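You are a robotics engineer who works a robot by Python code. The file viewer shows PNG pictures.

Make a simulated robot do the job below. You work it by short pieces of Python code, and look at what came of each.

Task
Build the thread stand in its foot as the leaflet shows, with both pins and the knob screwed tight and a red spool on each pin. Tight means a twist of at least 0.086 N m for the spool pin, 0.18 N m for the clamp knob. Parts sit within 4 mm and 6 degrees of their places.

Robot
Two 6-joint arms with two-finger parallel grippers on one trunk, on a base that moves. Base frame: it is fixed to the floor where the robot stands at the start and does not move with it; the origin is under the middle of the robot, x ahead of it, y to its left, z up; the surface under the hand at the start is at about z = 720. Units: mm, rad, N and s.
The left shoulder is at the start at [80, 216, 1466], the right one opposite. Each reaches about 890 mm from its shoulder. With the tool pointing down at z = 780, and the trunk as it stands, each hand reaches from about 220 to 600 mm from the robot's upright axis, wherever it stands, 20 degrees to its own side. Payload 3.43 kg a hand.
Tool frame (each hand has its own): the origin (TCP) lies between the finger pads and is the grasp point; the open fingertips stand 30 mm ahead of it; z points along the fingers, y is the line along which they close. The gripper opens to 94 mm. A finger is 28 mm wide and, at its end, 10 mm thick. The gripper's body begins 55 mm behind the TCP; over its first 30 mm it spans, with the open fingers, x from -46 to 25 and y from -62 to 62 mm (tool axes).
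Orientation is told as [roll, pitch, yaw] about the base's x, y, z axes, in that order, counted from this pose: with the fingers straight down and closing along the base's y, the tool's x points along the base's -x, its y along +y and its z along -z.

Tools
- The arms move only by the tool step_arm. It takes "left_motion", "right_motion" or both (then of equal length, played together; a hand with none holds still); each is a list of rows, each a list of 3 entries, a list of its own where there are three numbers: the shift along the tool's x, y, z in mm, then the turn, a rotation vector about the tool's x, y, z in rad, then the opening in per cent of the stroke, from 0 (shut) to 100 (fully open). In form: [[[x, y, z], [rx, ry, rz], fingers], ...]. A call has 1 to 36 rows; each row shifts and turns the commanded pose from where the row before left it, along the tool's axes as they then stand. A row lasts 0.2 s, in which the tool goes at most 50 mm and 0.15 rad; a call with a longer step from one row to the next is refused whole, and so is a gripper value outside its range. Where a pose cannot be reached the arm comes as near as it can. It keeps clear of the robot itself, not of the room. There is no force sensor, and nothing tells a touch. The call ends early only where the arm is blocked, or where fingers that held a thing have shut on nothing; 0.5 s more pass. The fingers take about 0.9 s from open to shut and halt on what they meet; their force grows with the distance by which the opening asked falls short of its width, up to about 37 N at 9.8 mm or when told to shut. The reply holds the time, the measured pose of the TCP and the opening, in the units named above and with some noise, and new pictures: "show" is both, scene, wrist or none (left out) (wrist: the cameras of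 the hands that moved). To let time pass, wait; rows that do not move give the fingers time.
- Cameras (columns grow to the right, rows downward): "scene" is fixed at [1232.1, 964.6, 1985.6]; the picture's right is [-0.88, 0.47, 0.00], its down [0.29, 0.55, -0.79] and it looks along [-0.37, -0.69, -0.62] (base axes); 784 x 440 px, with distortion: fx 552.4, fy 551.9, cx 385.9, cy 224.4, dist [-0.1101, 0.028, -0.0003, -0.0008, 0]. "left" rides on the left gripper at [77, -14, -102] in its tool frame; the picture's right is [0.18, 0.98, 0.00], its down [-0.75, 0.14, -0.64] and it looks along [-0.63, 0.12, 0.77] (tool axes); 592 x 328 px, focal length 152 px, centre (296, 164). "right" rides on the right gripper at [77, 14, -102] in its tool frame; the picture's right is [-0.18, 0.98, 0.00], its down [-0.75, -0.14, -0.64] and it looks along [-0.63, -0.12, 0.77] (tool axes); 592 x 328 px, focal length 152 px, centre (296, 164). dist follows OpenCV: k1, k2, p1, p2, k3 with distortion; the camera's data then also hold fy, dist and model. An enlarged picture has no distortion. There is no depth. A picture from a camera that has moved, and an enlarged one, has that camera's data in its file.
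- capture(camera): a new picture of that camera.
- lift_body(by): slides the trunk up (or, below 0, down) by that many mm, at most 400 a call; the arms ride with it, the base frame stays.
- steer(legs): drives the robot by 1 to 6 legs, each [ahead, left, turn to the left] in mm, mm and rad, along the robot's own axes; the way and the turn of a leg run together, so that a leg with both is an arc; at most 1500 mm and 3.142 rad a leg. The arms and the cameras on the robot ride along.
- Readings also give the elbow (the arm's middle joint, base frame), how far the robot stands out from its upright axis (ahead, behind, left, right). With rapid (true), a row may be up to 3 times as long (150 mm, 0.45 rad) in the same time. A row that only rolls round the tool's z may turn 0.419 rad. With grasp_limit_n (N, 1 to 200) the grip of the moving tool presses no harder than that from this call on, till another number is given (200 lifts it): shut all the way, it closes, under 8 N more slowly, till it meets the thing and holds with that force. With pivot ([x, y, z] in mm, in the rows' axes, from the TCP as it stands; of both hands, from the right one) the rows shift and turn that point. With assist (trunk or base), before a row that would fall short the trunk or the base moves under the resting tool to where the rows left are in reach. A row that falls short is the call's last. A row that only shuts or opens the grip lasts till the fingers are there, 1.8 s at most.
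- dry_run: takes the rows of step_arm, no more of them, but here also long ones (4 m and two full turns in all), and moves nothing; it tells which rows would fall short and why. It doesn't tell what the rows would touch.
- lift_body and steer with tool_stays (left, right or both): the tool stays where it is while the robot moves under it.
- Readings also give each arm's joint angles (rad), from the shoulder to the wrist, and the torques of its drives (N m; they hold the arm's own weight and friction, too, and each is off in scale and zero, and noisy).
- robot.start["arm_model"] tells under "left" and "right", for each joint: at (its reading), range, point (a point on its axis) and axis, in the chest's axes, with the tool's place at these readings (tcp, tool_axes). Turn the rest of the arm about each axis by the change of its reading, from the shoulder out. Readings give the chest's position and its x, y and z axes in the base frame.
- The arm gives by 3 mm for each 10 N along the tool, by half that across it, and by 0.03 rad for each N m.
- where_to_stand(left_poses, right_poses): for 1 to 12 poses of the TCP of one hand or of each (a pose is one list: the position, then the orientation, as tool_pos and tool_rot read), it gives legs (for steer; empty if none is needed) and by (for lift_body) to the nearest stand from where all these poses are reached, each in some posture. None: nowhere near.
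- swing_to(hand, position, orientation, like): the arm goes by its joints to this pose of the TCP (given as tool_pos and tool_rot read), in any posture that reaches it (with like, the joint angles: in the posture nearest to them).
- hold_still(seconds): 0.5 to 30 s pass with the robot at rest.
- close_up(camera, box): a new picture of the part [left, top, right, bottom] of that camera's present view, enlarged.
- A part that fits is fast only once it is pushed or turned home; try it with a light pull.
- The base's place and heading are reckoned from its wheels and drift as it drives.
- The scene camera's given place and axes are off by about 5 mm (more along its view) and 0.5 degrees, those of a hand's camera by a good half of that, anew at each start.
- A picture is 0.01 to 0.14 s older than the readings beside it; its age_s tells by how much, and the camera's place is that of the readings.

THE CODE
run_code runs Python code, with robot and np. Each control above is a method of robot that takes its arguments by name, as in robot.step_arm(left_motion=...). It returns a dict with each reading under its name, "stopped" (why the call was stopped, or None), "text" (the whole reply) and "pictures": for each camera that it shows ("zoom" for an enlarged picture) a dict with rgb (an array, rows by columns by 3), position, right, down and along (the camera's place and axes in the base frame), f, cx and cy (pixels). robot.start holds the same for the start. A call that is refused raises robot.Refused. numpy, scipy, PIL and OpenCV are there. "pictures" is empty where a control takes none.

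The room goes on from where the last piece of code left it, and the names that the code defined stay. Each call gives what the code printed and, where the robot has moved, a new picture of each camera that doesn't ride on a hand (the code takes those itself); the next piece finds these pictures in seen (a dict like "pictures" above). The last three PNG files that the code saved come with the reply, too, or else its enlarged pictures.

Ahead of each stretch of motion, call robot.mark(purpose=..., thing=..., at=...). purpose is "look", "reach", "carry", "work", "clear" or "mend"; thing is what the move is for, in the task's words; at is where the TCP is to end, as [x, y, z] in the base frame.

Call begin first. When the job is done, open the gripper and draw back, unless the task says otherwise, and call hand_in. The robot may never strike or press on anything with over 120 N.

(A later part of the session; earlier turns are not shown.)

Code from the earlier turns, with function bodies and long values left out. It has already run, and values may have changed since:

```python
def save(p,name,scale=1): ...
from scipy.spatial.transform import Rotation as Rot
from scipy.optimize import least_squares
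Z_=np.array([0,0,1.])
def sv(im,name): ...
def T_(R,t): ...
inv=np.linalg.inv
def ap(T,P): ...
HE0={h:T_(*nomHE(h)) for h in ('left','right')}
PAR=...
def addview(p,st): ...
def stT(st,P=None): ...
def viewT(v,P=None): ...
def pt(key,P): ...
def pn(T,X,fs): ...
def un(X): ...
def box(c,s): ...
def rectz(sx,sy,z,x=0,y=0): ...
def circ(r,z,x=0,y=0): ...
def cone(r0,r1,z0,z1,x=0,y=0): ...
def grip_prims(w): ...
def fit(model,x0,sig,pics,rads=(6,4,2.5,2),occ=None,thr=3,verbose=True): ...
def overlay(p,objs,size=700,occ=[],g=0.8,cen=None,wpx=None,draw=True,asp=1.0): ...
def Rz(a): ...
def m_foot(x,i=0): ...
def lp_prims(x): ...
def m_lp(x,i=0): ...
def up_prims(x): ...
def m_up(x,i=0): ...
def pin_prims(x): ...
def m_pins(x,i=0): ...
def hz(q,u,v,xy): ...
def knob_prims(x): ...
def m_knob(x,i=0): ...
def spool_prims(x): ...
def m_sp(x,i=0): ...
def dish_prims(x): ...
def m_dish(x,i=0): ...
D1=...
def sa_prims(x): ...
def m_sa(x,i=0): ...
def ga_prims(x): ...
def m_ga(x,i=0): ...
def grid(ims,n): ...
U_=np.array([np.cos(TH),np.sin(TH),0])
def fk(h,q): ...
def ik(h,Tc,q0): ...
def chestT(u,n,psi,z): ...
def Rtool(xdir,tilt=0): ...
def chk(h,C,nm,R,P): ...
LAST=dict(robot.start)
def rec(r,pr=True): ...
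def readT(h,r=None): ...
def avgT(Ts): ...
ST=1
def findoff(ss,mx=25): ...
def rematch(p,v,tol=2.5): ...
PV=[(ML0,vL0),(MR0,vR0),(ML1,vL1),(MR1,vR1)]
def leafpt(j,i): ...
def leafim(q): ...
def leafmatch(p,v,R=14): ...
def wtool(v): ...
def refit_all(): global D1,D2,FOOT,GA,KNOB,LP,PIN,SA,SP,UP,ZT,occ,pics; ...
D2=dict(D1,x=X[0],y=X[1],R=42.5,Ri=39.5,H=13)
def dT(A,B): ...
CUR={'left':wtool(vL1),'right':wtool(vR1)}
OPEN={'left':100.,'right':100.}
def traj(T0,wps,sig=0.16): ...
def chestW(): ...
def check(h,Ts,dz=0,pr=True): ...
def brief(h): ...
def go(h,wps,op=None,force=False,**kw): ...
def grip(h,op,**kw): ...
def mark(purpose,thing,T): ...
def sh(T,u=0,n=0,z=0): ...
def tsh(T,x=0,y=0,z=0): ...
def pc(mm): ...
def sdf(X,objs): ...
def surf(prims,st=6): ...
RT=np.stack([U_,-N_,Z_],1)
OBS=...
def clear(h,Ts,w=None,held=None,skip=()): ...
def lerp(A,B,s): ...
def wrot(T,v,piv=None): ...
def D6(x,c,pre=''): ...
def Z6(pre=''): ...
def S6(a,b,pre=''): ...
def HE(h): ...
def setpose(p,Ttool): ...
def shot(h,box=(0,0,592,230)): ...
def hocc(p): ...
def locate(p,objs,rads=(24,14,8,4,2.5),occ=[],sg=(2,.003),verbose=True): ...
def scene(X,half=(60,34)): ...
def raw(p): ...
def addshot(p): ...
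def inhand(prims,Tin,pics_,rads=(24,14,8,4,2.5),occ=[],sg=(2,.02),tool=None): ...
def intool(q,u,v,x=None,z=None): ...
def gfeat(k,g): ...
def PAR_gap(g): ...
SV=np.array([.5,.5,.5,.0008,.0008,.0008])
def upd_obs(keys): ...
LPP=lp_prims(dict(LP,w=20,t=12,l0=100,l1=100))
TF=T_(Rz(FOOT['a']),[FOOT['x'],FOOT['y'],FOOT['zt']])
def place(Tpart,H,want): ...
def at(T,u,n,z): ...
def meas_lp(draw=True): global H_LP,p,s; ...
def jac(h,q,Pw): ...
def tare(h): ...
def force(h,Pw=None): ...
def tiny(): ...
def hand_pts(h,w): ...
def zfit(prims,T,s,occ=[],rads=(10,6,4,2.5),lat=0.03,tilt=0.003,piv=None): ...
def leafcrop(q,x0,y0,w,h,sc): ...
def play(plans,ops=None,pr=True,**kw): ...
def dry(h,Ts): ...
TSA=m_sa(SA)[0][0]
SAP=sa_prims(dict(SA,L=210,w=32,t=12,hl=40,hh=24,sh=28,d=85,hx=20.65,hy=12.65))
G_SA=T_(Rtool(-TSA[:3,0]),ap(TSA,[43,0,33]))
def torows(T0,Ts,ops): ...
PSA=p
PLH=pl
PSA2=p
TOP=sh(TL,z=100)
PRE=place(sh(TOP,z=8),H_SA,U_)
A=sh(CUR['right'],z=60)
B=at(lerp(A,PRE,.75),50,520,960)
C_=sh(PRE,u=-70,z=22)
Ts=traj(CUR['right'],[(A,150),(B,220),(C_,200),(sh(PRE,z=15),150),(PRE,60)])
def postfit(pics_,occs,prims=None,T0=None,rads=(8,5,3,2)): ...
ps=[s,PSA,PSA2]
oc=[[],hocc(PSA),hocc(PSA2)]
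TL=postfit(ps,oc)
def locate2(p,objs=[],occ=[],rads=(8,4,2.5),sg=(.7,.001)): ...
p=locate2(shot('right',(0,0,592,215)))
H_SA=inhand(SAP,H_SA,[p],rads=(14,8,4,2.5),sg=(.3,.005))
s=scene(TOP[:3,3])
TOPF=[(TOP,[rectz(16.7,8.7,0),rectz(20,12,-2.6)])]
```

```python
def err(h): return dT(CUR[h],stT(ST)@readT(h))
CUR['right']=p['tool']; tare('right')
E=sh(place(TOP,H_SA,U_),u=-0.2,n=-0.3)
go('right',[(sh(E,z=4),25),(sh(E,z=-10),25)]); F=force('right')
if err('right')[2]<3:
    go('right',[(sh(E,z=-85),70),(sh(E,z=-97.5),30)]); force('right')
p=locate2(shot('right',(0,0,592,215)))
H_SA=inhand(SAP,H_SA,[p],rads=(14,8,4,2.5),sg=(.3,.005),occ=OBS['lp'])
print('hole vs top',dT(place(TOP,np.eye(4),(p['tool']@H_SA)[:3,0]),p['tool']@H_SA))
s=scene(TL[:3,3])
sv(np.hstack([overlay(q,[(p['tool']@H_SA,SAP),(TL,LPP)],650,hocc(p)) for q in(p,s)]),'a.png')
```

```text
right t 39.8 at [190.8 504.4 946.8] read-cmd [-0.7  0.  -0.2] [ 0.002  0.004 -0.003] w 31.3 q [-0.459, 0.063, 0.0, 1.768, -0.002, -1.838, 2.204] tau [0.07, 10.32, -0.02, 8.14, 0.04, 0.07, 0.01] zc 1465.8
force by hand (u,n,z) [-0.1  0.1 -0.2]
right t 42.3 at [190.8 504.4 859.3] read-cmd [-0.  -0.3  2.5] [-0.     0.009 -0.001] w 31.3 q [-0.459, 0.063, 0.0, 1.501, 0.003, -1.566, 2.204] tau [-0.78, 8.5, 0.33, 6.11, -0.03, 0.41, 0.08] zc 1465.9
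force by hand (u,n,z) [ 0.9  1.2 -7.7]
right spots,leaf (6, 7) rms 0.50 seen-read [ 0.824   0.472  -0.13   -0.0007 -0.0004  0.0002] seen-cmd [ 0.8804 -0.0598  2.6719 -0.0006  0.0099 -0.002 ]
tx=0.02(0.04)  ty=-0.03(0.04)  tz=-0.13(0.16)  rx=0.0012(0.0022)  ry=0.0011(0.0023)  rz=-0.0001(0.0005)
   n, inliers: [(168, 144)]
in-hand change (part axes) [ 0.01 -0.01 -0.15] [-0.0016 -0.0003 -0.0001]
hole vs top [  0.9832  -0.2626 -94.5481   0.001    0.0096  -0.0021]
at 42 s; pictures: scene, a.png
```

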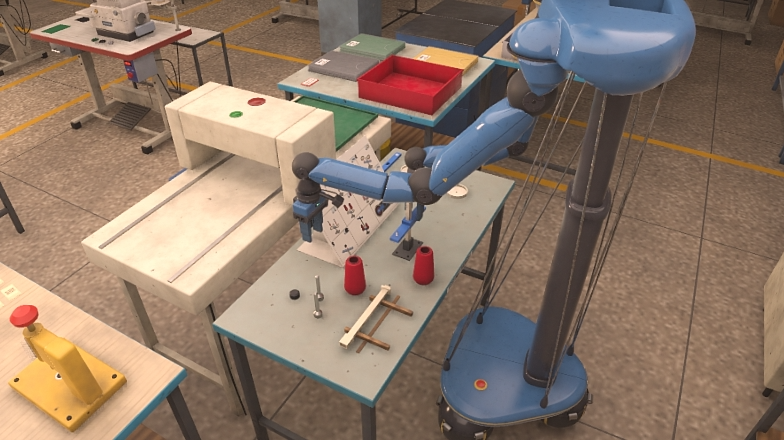

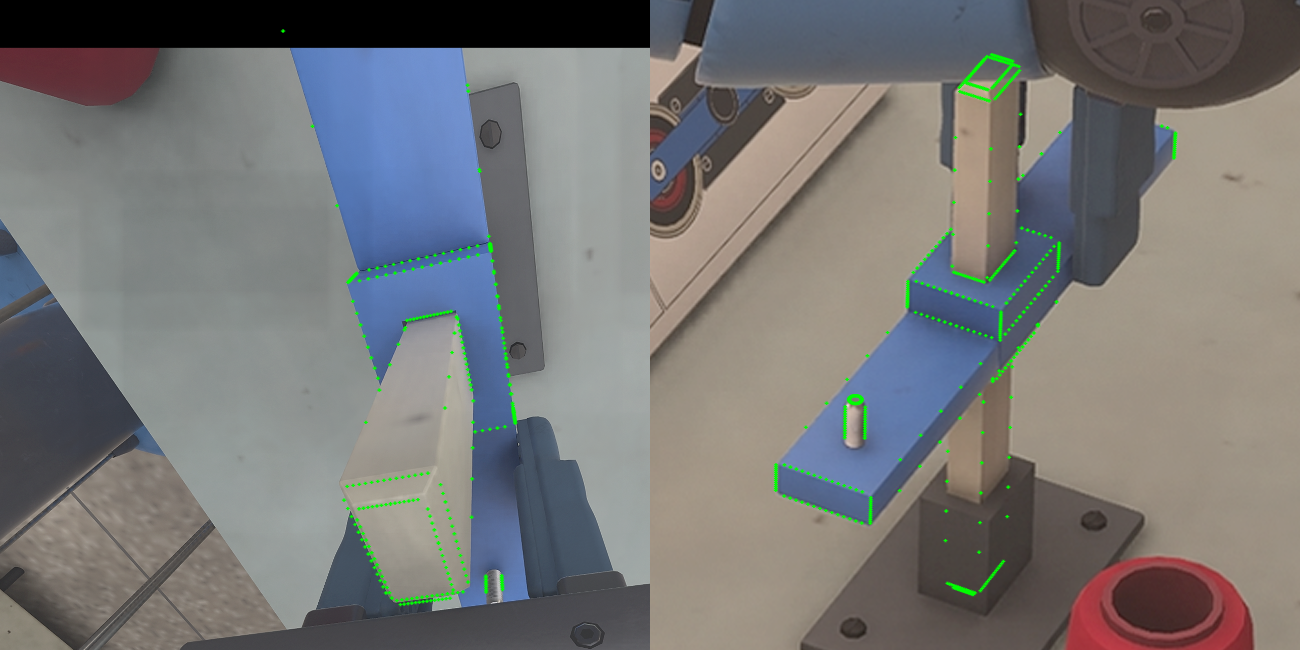

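```python
TSAF=sh(TOP,z=-95.1); OBS['sa']=[(TSAF,SAP)]
DP=dish_prims(dict(R=43.03,Ri=39.95,H=13,rh=3.5,zf=3))
TD2=m_dish(D2)[0][0]; G_D2=T_(Rtool(U_),TD2[:3,3]+Z_*32.5)
U0=sh(CUR['right'],z=2)
Ts=[U0,U0]+traj(U0,[(sh(U0,u=-6,z=55),120),(sh(U0,u=-100,z=60),200),(sh(G_D2,u=25,z=95),220),(sh(G_D2,z=42),150)])
ok=check('right',Ts); clear('right',Ts[:6],50); clear('right',Ts[6:],94)
if ok and dry('right',Ts):
    mark('clear','spool arm',Ts[1]); play({'right':Ts[:2]},{'right':[0,pc(50)]},pr=False)
    mark('reach','first dish',G_D2); play({'right':Ts[2:]},{'right':[pc(50)]*4+[100]})
    p=shot('right',(0,0,592,215)); p=locate(p,[(TD2,DP)],sg=(1.5,.001)); PD=p
    sv(overlay(p,[(TD2,DP)],500,hocc(p)),'a.png')
```

```text
right 17 rows: err 0.0 margin 0.25 maxstep 0.14 minelbow 1.41 elbowz 1102 min|q6| 1.36 end [ 0.62 -0.06  0.    1.41 -0.   -1.36  1.13]
right hand {'lp': (8, 0), 'sa': (9, 0)}
right hand {'table': (44, 10), 'd2': (31, 10), 'sa': (55, 0)}
every row is in reach
right t 46.5 at [-168.7  487.7  793.2] read-cmd [-1.1 -1.7  0.4] [-0.     0.    -0.003] w 94.1 q [0.627, -0.065, 0.0, 1.419, 0.002, -1.354, 1.115] tau [-0.58, 6.96, 0.16, 7.31, -0.06, 0.07, 0.03] zc 1466.3
tx=0.34(0.07)  ty=0.08(0.07)  tz=1.89(0.09)  rx=-0.0001(0.0009)  ry=0.0004(0.0009)  rz=0.0000(0.0010)
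   n, inliers: [(188, 174)]
right seen-read [-0.3282 -0.1153 -1.8907 -0.0001  0.0004 -0.    ] seen-cmd [-1.4624 -2.8503 -1.0807 -0.0007  0.0014 -0.0022]
at 47 s; pictures: scene, a.png
```

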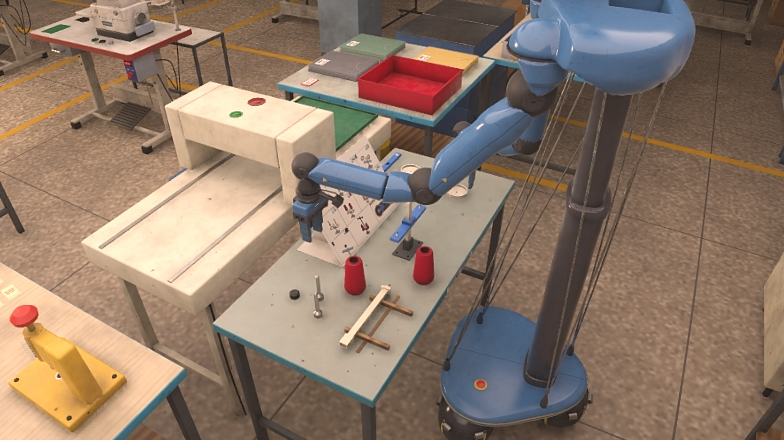

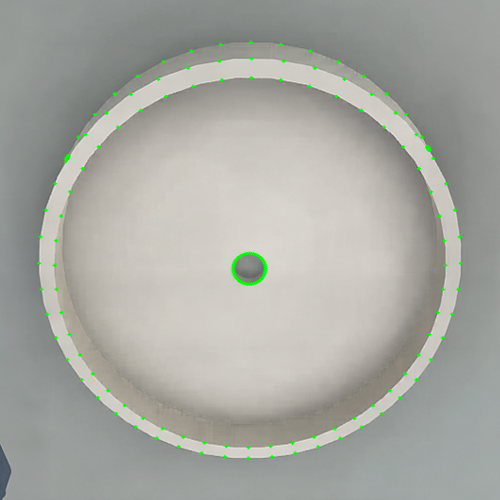

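```python
CUR['right']=sh(PD['tool'],z=0.7)
go('right',[(sh(G_D2,z=20),90),(G_D2,70)]); grip('right',0,grasp_limit_n=25)
p=locate2(shot('right',(0,0,592,215)))
H_D=inhand(DP,inv(p['tool'])@T_(RT,TD2[:3,3]),[p],rads=(14,8,4,2.5),sg=(1,.005)); print(H_D)
sv(overlay(p,[(p['tool']@H_D,DP)],600,hocc(p)),'a.png')
CUR['right']=p['tool']
s=scene(TL[:3,3]); 
x=fit(lambda x,i:[(D6(x,TSAF[:3,3])@TSAF,SAP)],Z6(),dict(tx=1,ty=1,tz=.1,rx=.01,ry=.01,rz=.03),[s],occ=[OBS['lp']]); TSA2=D6(x,TSAF[:3,3])@TSAF; print(dT(TSAF,TSA2))
sv(overlay(s,[(TSA2,SAP)],600,OBS['lp']),'b.png')
```

```text
right t 47.9 at [-168.7  487.7  751.2] read-cmd [1.5 0.6 0.1] [-0.002  0.    -0.003] w 94.1 q [0.616, -0.007, 0.0, 1.218, 0.0, -1.21, 1.127] tau [0.13, 8.59, 0.04, 6.39, 0.02, -0.03, -0.03] zc 1466.3
right t 49.5 at [-168.7  487.7  751.2] read-cmd [0.2 2.  0.9] [-0.003 -0.001 -0.002] w 84.8 q [0.616, -0.01, 0.0, 1.222, 0.0, -1.21, 1.126] tau [0.13, 7.41, 0.01, 6.07, 0.12, -0.05, -0.05] zc 1466.3
right spots,leaf (2, 0) rms 0.32 seen-read [ 0.0183 -0.3445 -0.5542  0.0003  0.0001  0.0002] seen-cmd [ 0.719   0.9923  0.7168 -0.0022 -0.0003 -0.0021]
tx=0.75(0.04)  ty=-0.56(0.06)  tz=0.33(0.08)  rx=0.0020(0.0019)  ry=-0.0013(0.0017)  rz=0.0000(0.0050)
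   n, inliers: [(180, 168)]
in-hand change (part axes) [ 0.39 -0.85  0.33] [ 0.001  -0.0022  0.    ]
[[ 1.     -0.0021 -0.0025 -0.3145]
 [-0.0021 -1.      0.0032 -0.2138]
 [-0.0025 -0.0032 -1.     32.8896]
 [ 0.      0.      0.      1.    ]]
tx=0.04(0.10)  ty=0.34(0.16)  tz=-0.0079(0.0991)  rx=-0.0002(0.0040)  ry=-0.0007(0.0027)  rz=-0.0008(0.0007)
   n, inliers: [(397, 369)]
[ 0.2196 -0.2639 -0.0079 -0.0005  0.0005 -0.0008]
at 50 s; pictures: scene, a.png, b.png
```

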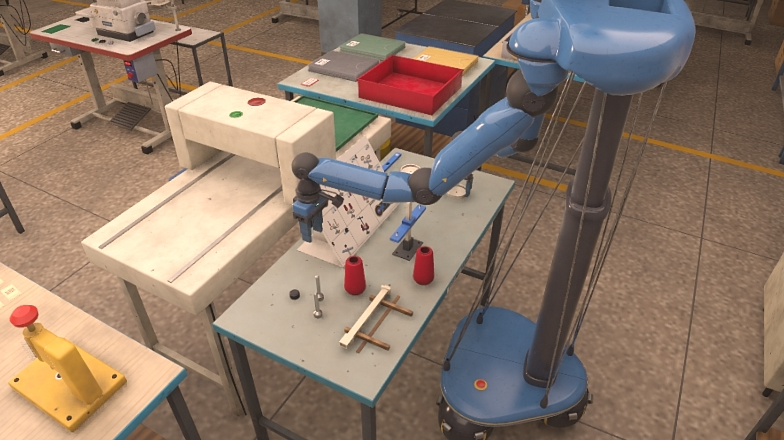

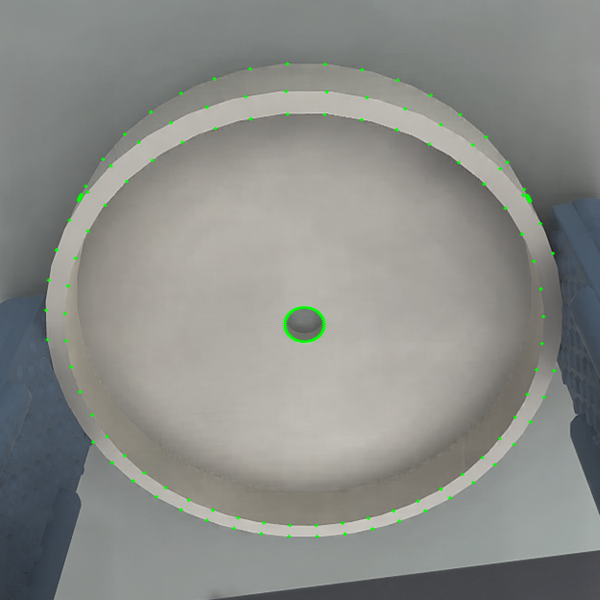

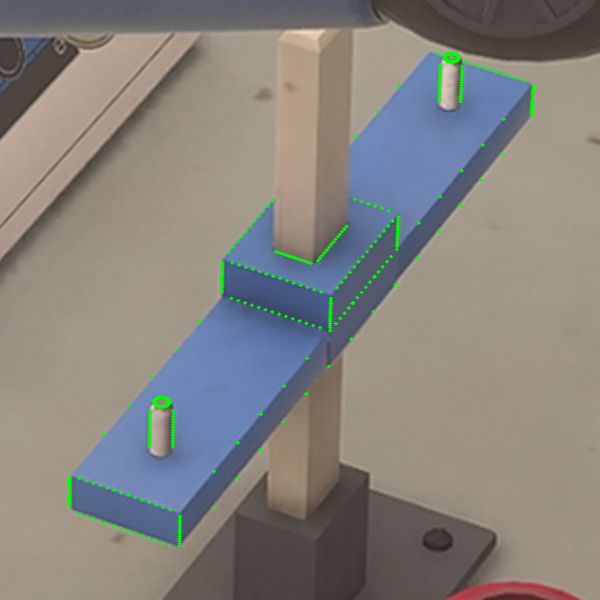

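```python
STUD={'A':T_(RT,ap(TSA2,[-85,0,28])),'B':T_(RT,ap(TSA2,[85,0,28]))}
PRE=sh(STUD['A'],z=6)@inv(H_D)
Ts=traj(CUR['right'],[(sh(CUR['right'],z=45),130),(sh(PRE,u=-130,z=26),220),(sh(PRE,u=-10,z=18),200),(PRE,60)])
ok=check('right',Ts); del OBS['d2']; clear('right',Ts,86,(H_D,[cone(43,43,0,13)]))
mark('carry','first dish',sh(PRE,z=-22))
if ok: play({'right':Ts})
def meas_d(k):
    global p,H_D,TS_
    p=locate2(shot('right',(0,0,592,215)))
    H_D=inhand(DP,H_D,[p],rads=(14,8,4,2.5),sg=(.3,.005),occ=OBS['lp']); TD=p['tool']@H_D
    c=TSA2[:3,3]
    x=fit(lambda x,i:[(D6(x,c)@TSA2,SAP)],Z6(),dict(tx=1,ty=1,tz=.3,rx=.002,ry=.002,rz=.003),[p],rads=(10,6,4,2.5),occ=[OBS['lp']+hocc(p)+[(TD,[cone(44,44,0,13)])]+OBS.get('dA',[])]); TS_=D6(x,c)@STUD[k]
    print('dish vs stud (map)',dT(STUD[k],TD),'\n (seen arm)',dT(TS_,TD))
    o=[(TD,DP),(D6(x,c)@TSA2,SAP)]
    sv(np.hstack([overlay(p,o,650,OBS['lp']+hocc(p)),overlay(p,[(TD,DP[2:3]+[circ(3.5,0)]),(TS_,[circ(1.9,0),circ(3,-1.5)])],650,cen=TD[:3,3],wpx=110)]),'a.png')
meas_d('A')
```

```text
right 14 rows: err 0.0 margin 0.25 maxstep 0.12 minelbow 1.23 elbowz 1102 min|q6| 1.22 end [-0.37 -0.01  0.    1.69 -0.   -1.68  2.11]
right hand {'table': (5, 0), 'lp': (57, 13), 'sa': (36, 13)}
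  held {'table': (3, 0), 'lp': (32, 13), 'sa': (22, 13)}
right t 52.7 at [149.8 504.2 896.4] read-cmd [ 1.3 -1.5 -1.2] [ 0.001  0.002 -0.   ] w 84.8 q [-0.368, -0.014, 0.0, 1.695, -0.002, -1.679, 2.11] tau [-0.16, 8.25, 0.32, 7.55, -0.01, -0.07, 0.01] zc 1466.3
right spots,leaf (4, 8) rms 0.47 seen-read [-0.6124  0.6069  0.3213 -0.0006 -0.0007  0.0004] seen-cmd [ 0.448  -0.307   0.0535 -0.0001  0.0014  0.0004]
tx=0.02(0.04)  ty=-0.01(0.06)  tz=0.00(0.07)  rx=0.0010(0.0019)  ry=0.0001(0.0017)  rz=0.0000(0.0050)
   n, inliers: [(175, 166)]
in-hand change (part axes) [0.03 0.01 0.  ] [ 0.0009 -0.0005 -0.    ]
tx=0.15(0.06)  ty=-0.01(0.05)  tz=-0.02(0.26)  rx=0.0000(0.0020)  ry=-0.0000(0.0020)  rz=-0.0005(0.0014)
   n, inliers: [(50, 49)]
dish vs stud (map) [ 0.5192 -0.3133  6.0559  0.0008  0.0018  0.0004] 
 (seen arm) [ 0.3998 -0.366   6.0833  0.0008  0.0018  0.0009]
at 53 s; pictures: scene, a.png
```

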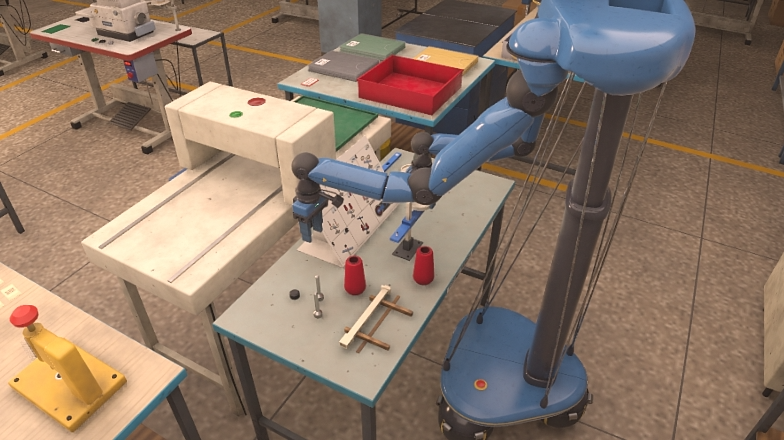

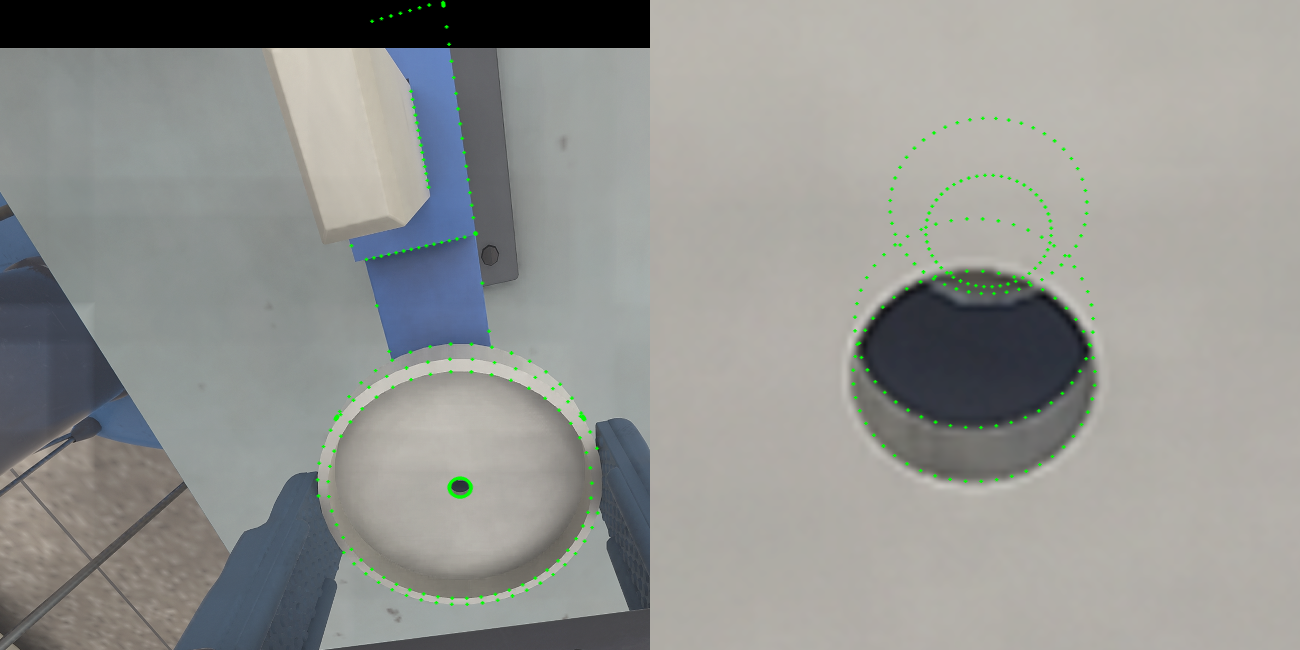

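```python
CUR['right']=p['tool']; tare('right'); E=sh(TS_,u=-0.2)@inv(H_D)
go('right',[(sh(E,z=2),20),(sh(E,z=-5),20),(sh(E,z=-16.3),30)]); force('right')
meas_d('A')
```

```text
right t 54.6 at [149.7 504.3 874.1] read-cmd [-0.1  0.4  0.3] [0.002 0.002 0.   ] w 84.8 q [-0.367, -0.009, 0.0, 1.621, -0.002, -1.609, 2.11] tau [-0.06, 8.64, -0.06, 7.23, 0.04, 0.03, 0.01] zc 1466.3
force by hand (u,n,z) [ 0.3  0.3 -0.8]
right spots,leaf (3, 7) rms 0.59 seen-read [ 1.0479 -0.0548 -0.8119 -0.0003  0.0002  0.0007] seen-cmd [0.335  0.2631 0.059  0.0017 0.0027 0.001 ]
tx=0.01(0.04)  ty=-0.00(0.06)  tz=-0.04(0.08)  rx=-0.0001(0.0019)  ry=0.0004(0.0016)  rz=-0.0000(0.0050)
   n, inliers: [(176, 154)]
in-hand change (part axes) [-0.01 -0.   -0.04] [ 0.0001  0.0004 -0.    ]
tx=0.44(0.13)  ty=-0.11(0.09)  tz=0.08(0.23)  rx=-0.0001(0.0019)  ry=0.0001(0.0020)  rz=0.0018(0.0006)
   n, inliers: [(85, 85)]
dish vs stud (map) [  0.3366   0.2651 -16.3114   0.0018   0.0023   0.0005] 
 (seen arm) [  0.0268  -0.2158 -16.4075   0.0019   0.0025  -0.0013]
at 55 s; pictures: scene, a.png
```

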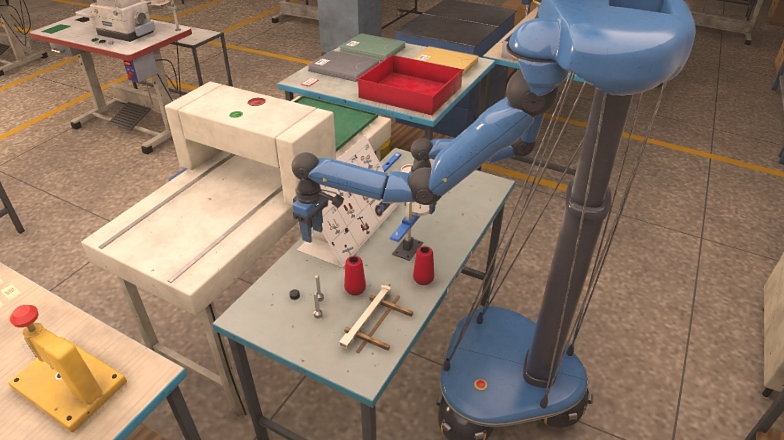

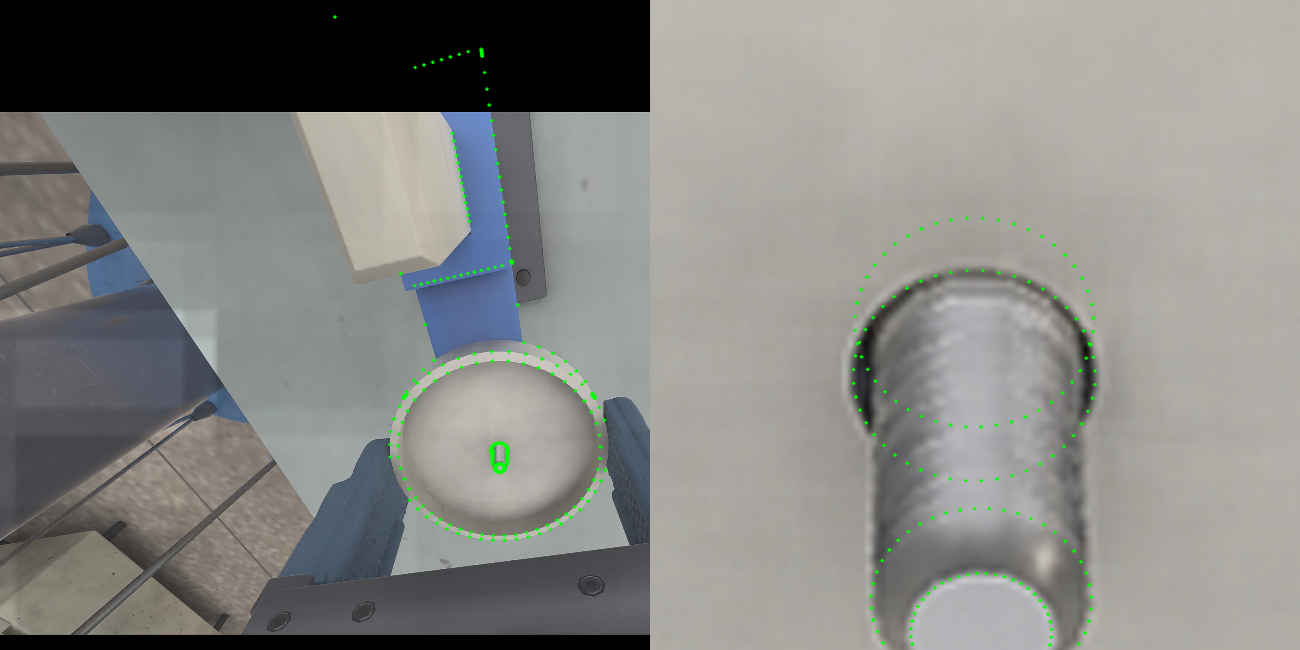

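```python
def lift(by,stays=None):
    z0=LAST['trunk travel left (down, up)'][1]
    r=rec(robot.lift_body(by=by,**({'tool_stays':stays} if stays else {})),False)
    if r['stopped']: print(r['text']); raise RuntimeError(r['stopped'])
    print('trunk',z0-LAST['trunk travel left (down, up)'][1])
    for h in CUR:
        if stays not in(h,'both'): CUR[h]=sh(CUR[h],z=by)
        brief(h)
OBS['dA']=[(sh(STUD['A'],z=-16),[cone(43,43,0,13)])]
TD1=m_dish(D1)[0][0]; G_D1=T_(Rtool(U_),TD1[:3,3]+Z_*32.5)
U0=CUR['right']
Ts=traj(U0,[(sh(U0,z=42),110),(sh(U0,u=-50,n=15,z=48),200),(sh(G_D1,z=42+125),220)])
ok=check('right',Ts); clear('right',Ts,94); clear('left',[sh(CUR['left'],z=-125)],44); check('right',[G_D1],-125)
if ok and dry('right',Ts):
    mark('clear','first dish',sh(U0,z=42)); grip('right',100)
    mark('reach','second dish',G_D1); play({'right':Ts})
    lift(-125)
    p=shot('right',(0,0,592,215)); p=locate(p,[(TD1,DP)]+OBS['ga'],sg=(1.5,.001)); PD=p
    sv(overlay(p,[(TD1,DP)],500,hocc(p)),'a.png')
```

```text
right 15 rows: err 0.0 margin 0.25 maxstep 0.17 minelbow 0.88 elbowz 1103 min|q6| 1.48 end [ 0.51  0.6   0.    0.88 -0.   -1.48  1.23]
right hand {'lp': (45, 0), 'sa': (31, 0), 'dA': (4, 0)}
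left hand {'pin1': (52, 0), 'pin2': (41, 0)}
right 1 rows: err 0.0 margin 0.58 maxstep 1.00 minelbow 0.62 elbowz 1081 min|q6| 1.29 end [ 0.51  0.67  0.    0.62 -0.   -1.29  1.23]
every row is in reach
right t 55.4 at [149.7 504.3 874.1] read-cmd [0.1 0.6 0. ] [0.002 0.002 0.   ] w 94.3 q [-0.367, -0.009, 0.0, 1.62, -0.002, -1.607, 2.108] tau [-0.4, 9.57, 0.04, 7.31, -0.02, -0.05, 0.02] zc 1466.3
right t 58.8 at [-215.5  717.5  918.2] read-cmd [ 1.  -0.1  0.2] [-0.002  0.001 -0.002] w 94.3 q [0.515, 0.599, 0.0, 0.887, 0.002, -1.485, 1.227] tau [-0.07, 19.45, 0.03, 6.97, -0.11, 0.09, 0.03] zc 1466.3
trunk -125.0
left t 60.9 at [583.  642.9 883.7] read-cmd [-1.1 -0.8  1.2] [ 0.001 -0.003 -0.001] w 44.1 q [0.176, 0.576, 0.0, 1.21, -0.003, -1.778, -0.354] tau [0.11, 17.99, -0.11, 7.24, -0.04, 0.06, 0.03] zc 1342.6
right t 60.9 at [-215.5  717.5  793.2] read-cmd [-0.1 -0.   0.9] [-0.002 -0.001 -0.002] w 94.3 q [0.515, 0.597, 0.0, 0.888, 0.002, -1.484, 1.229] tau [0.12, 19.0, 0.19, 6.82, -0.01, 0.08, -0.03] zc 1342.6
tx=0.01(0.06)  ty=0.06(0.06)  tz=1.08(0.06)  rx=0.0005(0.0008)  ry=0.0001(0.0007)  rz=-0.0002(0.0004)
   n, inliers: [(278, 262)]
right seen-read [-0.042   0.0471 -1.0769 -0.0005 -0.0002  0.0002] seen-cmd [-0.0749  0.4967  0.0512 -0.0029  0.0012 -0.0015]
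at 61 s; pictures: scene, a.png
```

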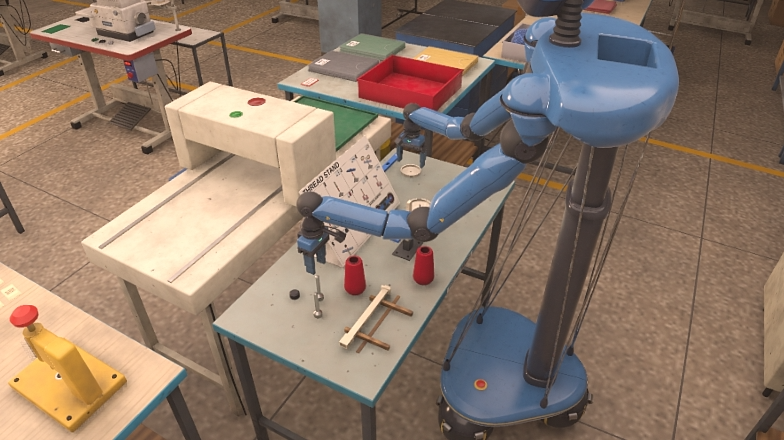

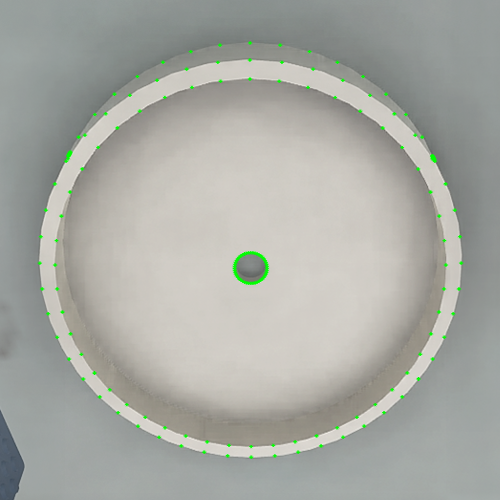

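```python
def capsule(a,b,r):
    d=b-a; L=np.linalg.norm(d); R=Rot.align_vectors([d/L],[Z_])[0].as_matrix(); return (T_(R,a),[cone(r,r,-r*.7,L+r*.7)])
def links(h,q=None):
    pts=ap(chestW(),np.array(fk(h,LAST[h+'_joint angles'] if q is None else q)[1])); return [capsule(pts[1],pts[3],55),capsule(pts[3],pts[5],50)]
def clear(h,Ts,w=None,held=None,skip=()):
    w=OPEN[h]*.94 if w is None else w; P=hand_pts(h,w); X=np.vstack([ap(T,P) for T in Ts]); oh='left' if h=='right' else 'right'
    O=dict(OBS); O['other']=[(CUR[oh],grip_prims(OPEN[oh]*.94)+[box(HE0[oh][:3,3]+[8,0,-10],[44,40,44])])]+links(oh)
    print(h,'hand',{k:(round(float(d.min())),int(d.argmin()//len(P))) for k in O if k not in skip for d in [sdf(X,O[k])] if d.min()<60})
    if held:
        P=ap(held[0],surf(held[1])); X=np.vstack([ap(T,P) for T in Ts])
        print('  held',{k:(round(float(d.min())),int(d.argmin()//len(P))) for k in O if k not in skip for d in [sdf(X,O[k])] if d.min()<60})
    q=np.array(LAST[h+'_joint angles']); X=[]
    for T in Ts:
        q=ik(h,inv(chestW())@T,q)[0]; X+=[ap(A,surf(pr,15)) for A,pr in links(h,q)]
    print('  arm',{k:round(float(d.min())) for k in O for d in [sdf(np.vstack(X),O[k])] if d.min()<80})
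CUR['right']=sh(PD['tool'],z=0.4)
go('right',[(sh(G_D1,z=20),90),(G_D1,70)]); grip('right',0,grasp_limit_n=25)
p=shot('right',(0,0,592,215)); p=locate(p,OBS['ga'],sg=(.7,.001),rads=(10,6,4,2.5))
H_D=inhand(DP,inv(p['tool'])@T_(RT,TD1[:3,3]),[p],rads=(14,8,4,2.5),sg=(1,.005)); print(H_D)
CUR['right']=p['tool']; del OBS['d1']
PRE=sh(STUD['B'],z=6)@inv(H_D)
Ts=traj(CUR['right'],[(sh(CUR['right'],z=45,n=-5),120),(at(PRE,-60,650,865),220),(at(PRE,120,638,885),220),(at(PRE,310,618,906),220),(sh(PRE,u=4,n=15,z=10),160),(PRE,50)])
ok=check('right',Ts); clear('right',Ts,86,(H_D,[cone(43,43,0,13)])); dry('right',Ts); tiny()
```

```text
right t 62.6 at [-215.5  717.5  751.2] read-cmd [0.4 0.1 0.7] [ 0.005 -0.004 -0.002] w 94.3 q [0.513, 0.67, 0.0, 0.618, -0.005, -1.293, 1.232] tau [-0.02, 19.21, 0.23, 7.09, -0.09, -0.07, 0.03] zc 1342.6
right t 63.6 at [-215.5  717.5  751.2] read-cmd [0.1 0.3 1.2] [ 0.005 -0.004 -0.002] w 85.3 q [0.513, 0.672, 0.0, 0.616, -0.005, -1.292, 1.232] tau [0.2, 18.37, 0.01, 6.5, -0.08, -0.02, 0.01] zc 1342.6
tx=0.32(0.08)  ty=0.73(0.21)  tz=1.21(0.25)  rx=-0.0002(0.0009)  ry=-0.0009(0.0009)  rz=-0.0011(0.0007)
   n, inliers: [(85, 70)]
right seen-read [-0.6688  0.4294 -1.2055  0.0007 -0.0007  0.0011] seen-cmd [-0.6263  0.807   0.2959  0.0058 -0.0036 -0.0014]
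tx=0.05(0.04)  ty=-0.61(0.06)  tz=0.31(0.07)  rx=0.0015(0.0019)  ry=0.0001(0.0016)  rz=-0.0000(0.0050)
   n, inliers: [(181, 181)]
in-hand change (part axes) [-0.27 -0.5   0.31] [ 0.0013 -0.0007 -0.    ]
[[ 1.     -0.0014 -0.0043  0.4726]
 [-0.0014 -1.     -0.0045 -0.1232]
 [-0.0043  0.0045 -1.     32.4868]
 [ 0.      0.      0.      1.    ]]
right 22 rows: err 0.0 margin 0.03 maxstep 0.20 minelbow 0.61 elbowz 1005 min|q6| 1.29 end [-0.68  0.34  0.    1.62  0.   -1.97  2.43]
right hand {'table': (4, 0), 'leaflet': (17, 8), 'sp1': (45, 21), 'ga': (40, 0), 'lp': (47, 21), 'sa': (20, 17), 'dA': (35, 11)}
  held {'table': (3, 0), 'leaflet': (25, 8), 'sp1': (54, 21), 'ga': (53, 0), 'lp': (33, 21), 'sa': (17, 17), 'dA': (45, 11)}
  arm {}
every row is in reach
at 64 s; pictures: scene, a.png
```

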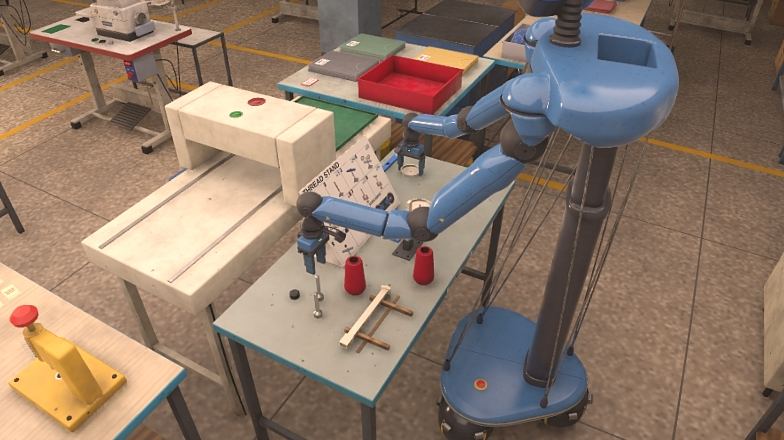

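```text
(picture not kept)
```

```python
Ts=traj(CUR['right'],[(sh(CUR['right'],z=45,n=-5),120),(at(PRE,-70,640,872),220),(at(PRE,0,632,880),220),(at(PRE,120,632,885),220),(at(PRE,310,615,905),220),(sh(PRE,u=4,n=15,z=10),160),(PRE,50)])
ok=check('right',Ts); clear('right',Ts,86,(H_D,[cone(43,43,0,13)]))
if ok and dry('right',Ts):
    mark('carry','second dish',sh(PRE,z=-22)); play({'right':Ts})
    meas_d('B'); save(p,'b.png',.4)
```

```text
right 22 rows: err 0.0 margin 0.03 maxstep 0.22 minelbow 0.62 elbowz 1001 min|q6| 1.29 end [-0.68  0.34  0.    1.62  0.   -1.97  2.43]
right hand {'table': (5, 0), 'leaflet': (31, 8), 'sp1': (45, 21), 'ga': (40, 0), 'lp': (47, 21), 'sa': (20, 17), 'dA': (30, 12)}
  held {'table': (3, 0), 'leaflet': (39, 8), 'sp1': (54, 21), 'ga': (53, 0), 'lp': (33, 21), 'sa': (17, 17), 'dA': (41, 11)}
  arm {}
every row is in reach
right t 68.3 at [319.  504.6 896.1] read-cmd [-0.1 -2.7  1.2] [ 0.     0.    -0.001] w 85.3 q [-0.689, 0.339, 0.0, 1.632, 0.002, -1.977, 2.435] tau [0.0, 14.71, 0.04, 7.08, 0.02, 0.0, 0.02] zc 1342.6
right spots,leaf (2, 8) rms 0.77 seen-read [ 0.6958 -0.0128 -1.1401  0.0007 -0.001   0.0022] seen-cmd [ 0.8297 -3.4435  0.5465  0.0005  0.0006  0.0012]
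tx=0.01(0.04)  ty=-0.01(0.05)  tz=-0.03(0.07)  rx=0.0002(0.0018)  ry=0.0004(0.0015)  rz=0.0000(0.0050)
   n, inliers: [(179, 179)]
in-hand change (part axes) [-0.    0.   -0.03] [0.0004 0.0002 0.    ]
tx=-0.61(0.26)  ty=-0.00(0.18)  tz=0.13(0.28)  rx=0.0000(0.0020)  ry=-0.0002(0.0020)  rz=-0.0001(0.0029)
   n, inliers: [(22, 20)]
dish vs stud (map) [ 0.8465 -3.4654  6.5126  0.001   0.0004  0.0012] 
 (seen arm) [ 1.361  -3.1431  6.3724  0.001   0.0003  0.0013]
at 68 s; pictures: scene, a.png, b.png
```

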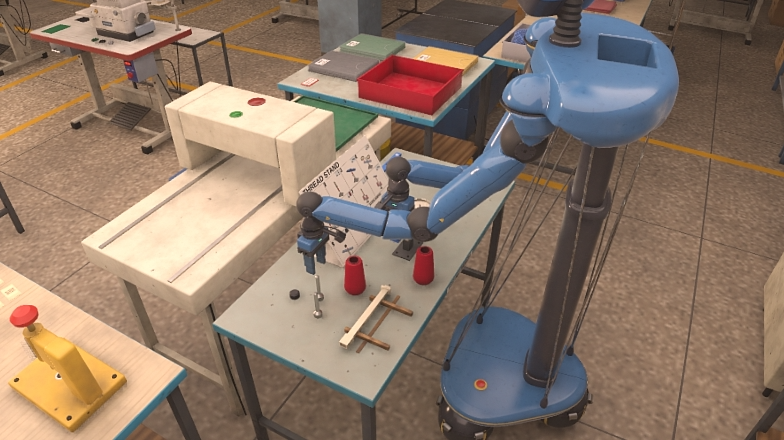

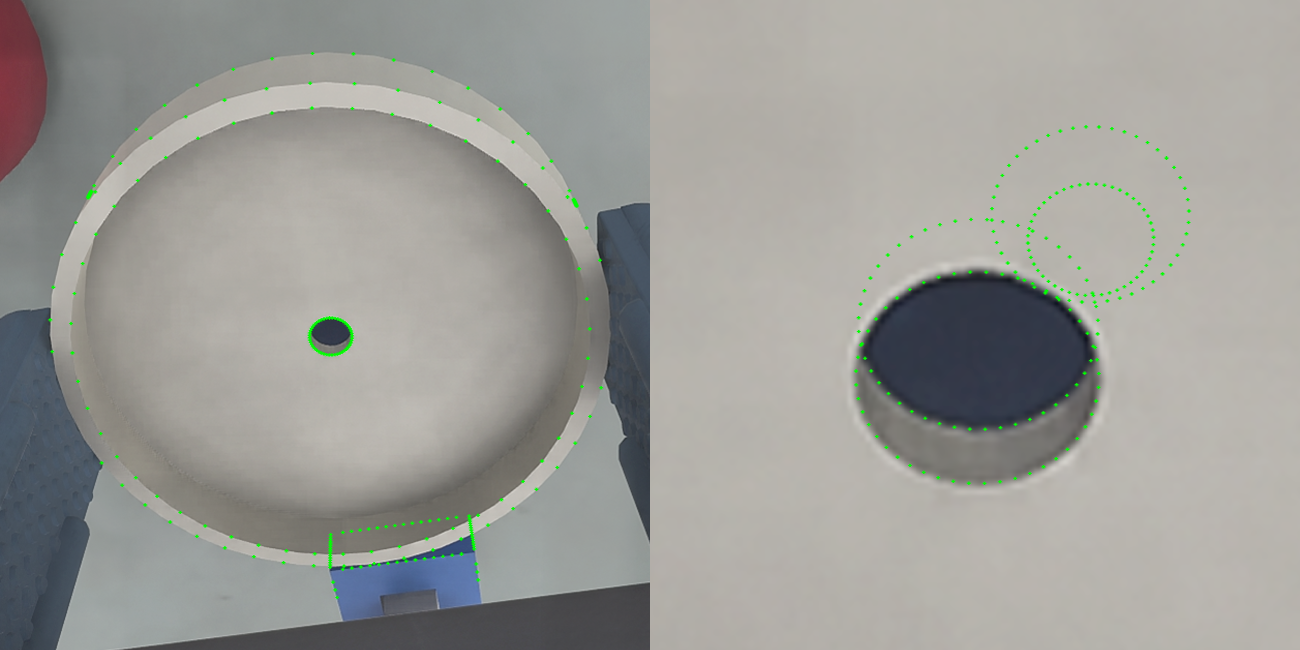

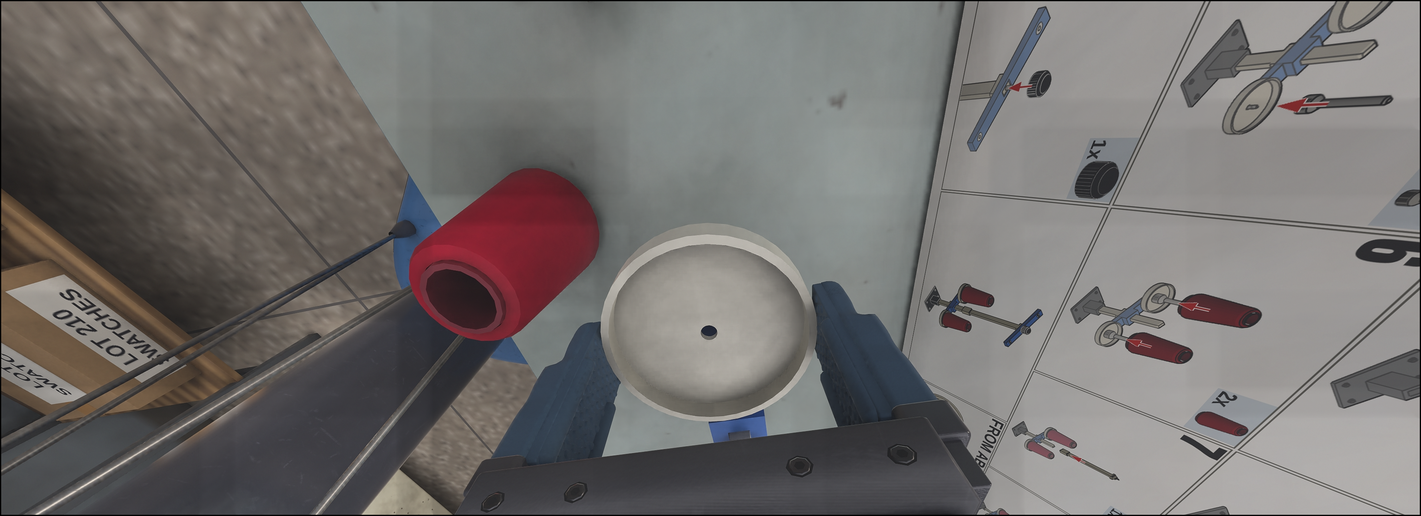

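```python
CUR['right']=p['tool']; E=lerp(TS_,STUD['B'],.5)@inv(H_D)
go('right',[(sh(E,z=2),20)])
meas_d('B')
```

```text
right t 69.5 at [318.8 504.4 892.2] read-cmd [-1.7 -1.1 -0.7] [ 0.001  0.    -0.001] w 85.3 q [-0.682, 0.339, 0.0, 1.618, 0.002, -1.963, 2.428] tau [0.34, 15.45, 0.15, 7.03, 0.02, 0.0, -0.06] zc 1342.6
right spots,leaf (2, 8) rms 0.75 seen-read [ 1.176   0.524  -0.6014  0.0001 -0.0005  0.0009] seen-cmd [-0.2388 -0.2005 -0.4701  0.0008 -0.0004  0.0004]
tx=-0.00(0.04)  ty=-0.01(0.06)  tz=-0.01(0.07)  rx=0.0003(0.0019)  ry=-0.0001(0.0015)  rz=0.0000(0.0050)
   n, inliers: [(179, 179)]
in-hand change (part axes) [ 0.    0.   -0.01] [ 0.0002 -0.0002  0.    ]
tx=-0.27(0.24)  ty=0.09(0.15)  tz=0.16(0.26)  rx=0.0000(0.0019)  ry=-0.0002(0.0020)  rz=0.0003(0.0027)
   n, inliers: [(37, 37)]
dish vs stud (map) [-0.5077 -0.3927  1.5939  0.001  -0.0001  0.0003] 
 (seen arm) [-0.3244 -0.147   1.4224  0.0011 -0.0003  0.    ]
at 70 s; pictures: scene, a.png
```

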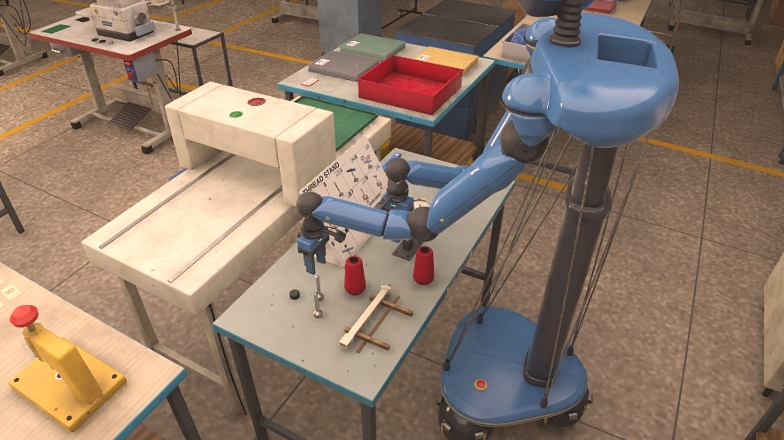

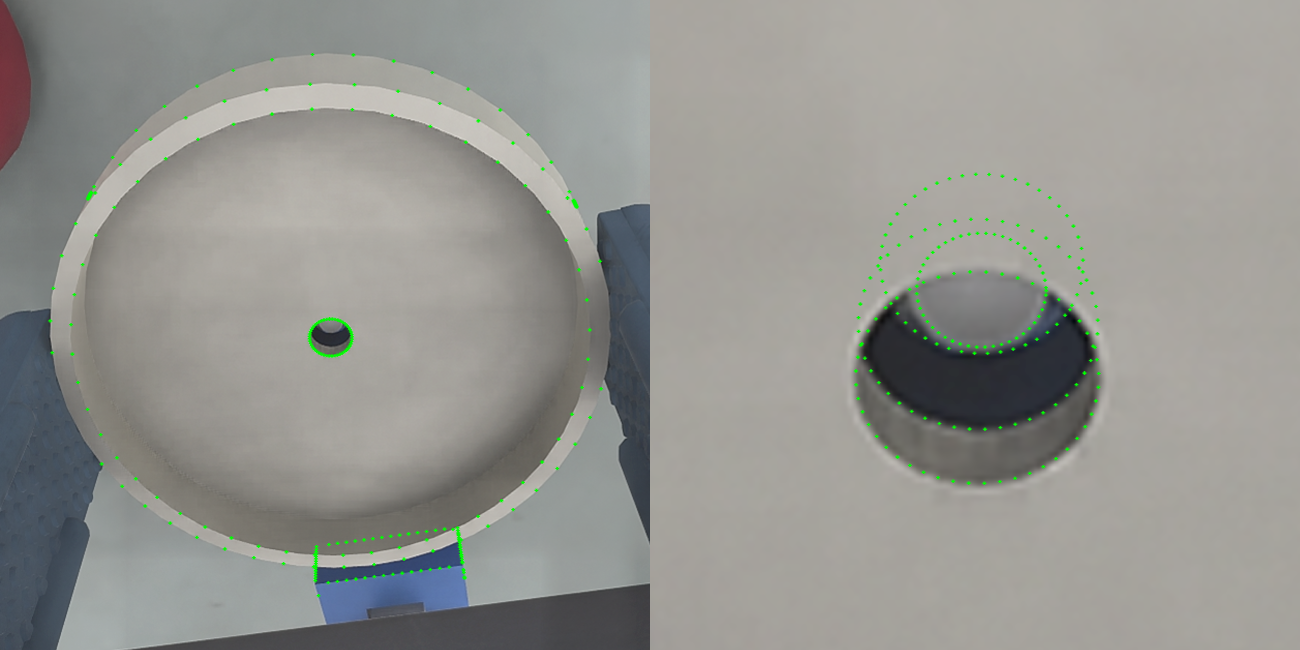

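```python
CUR['right']=p['tool']; tare('right'); E=TS_@inv(H_D)
go('right',[(sh(E,z=-5),20),(sh(E,z=-16.2),30)]); force('right')
meas_d('B')
```

```text
right t 71.0 at [318.8 504.3 874.1] read-cmd [-1.6  1.3 -0.6] [-0.005  0.001 -0.002] w 85.3 q [-0.684, 0.323, 0.0, 1.585, -0.002, -1.909, 2.428] tau [-0.08, 14.64, 0.03, 6.89, -0.11, -0.03, 0.06] zc 1342.6
force by hand (u,n,z) [-0.2  0.  -1. ]
right spots,leaf (2, 6) rms 0.62 seen-read [ 1.2574 -0.3685 -0.2132  0.0006 -0.0001  0.0008] seen-cmd [-0.2566  0.0879  0.8705 -0.0036  0.0026  0.0002]
tx=0.00(0.04)  ty=-0.00(0.06)  tz=-0.00(0.07)  rx=-0.0000(0.0018)  ry=0.0001(0.0015)  rz=0.0000(0.0050)
   n, inliers: [(177, 161)]
in-hand change (part axes) [-0. -0. -0.] [0.     0.0001 0.    ]
tx=-0.20(0.23)  ty=0.38(0.17)  tz=-0.04(0.22)  rx=0.0007(0.0019)  ry=-0.0012(0.0017)  rz=0.0017(0.0018)
   n, inliers: [(65, 54)]
dish vs stud (map) [ -0.3546  -0.0394 -15.1588  -0.0037   0.0027   0.0005] 
 (seen arm) [ -0.3526   0.5305 -15.236   -0.0036   0.0014  -0.0012]
at 71 s; pictures: scene, a.png
```

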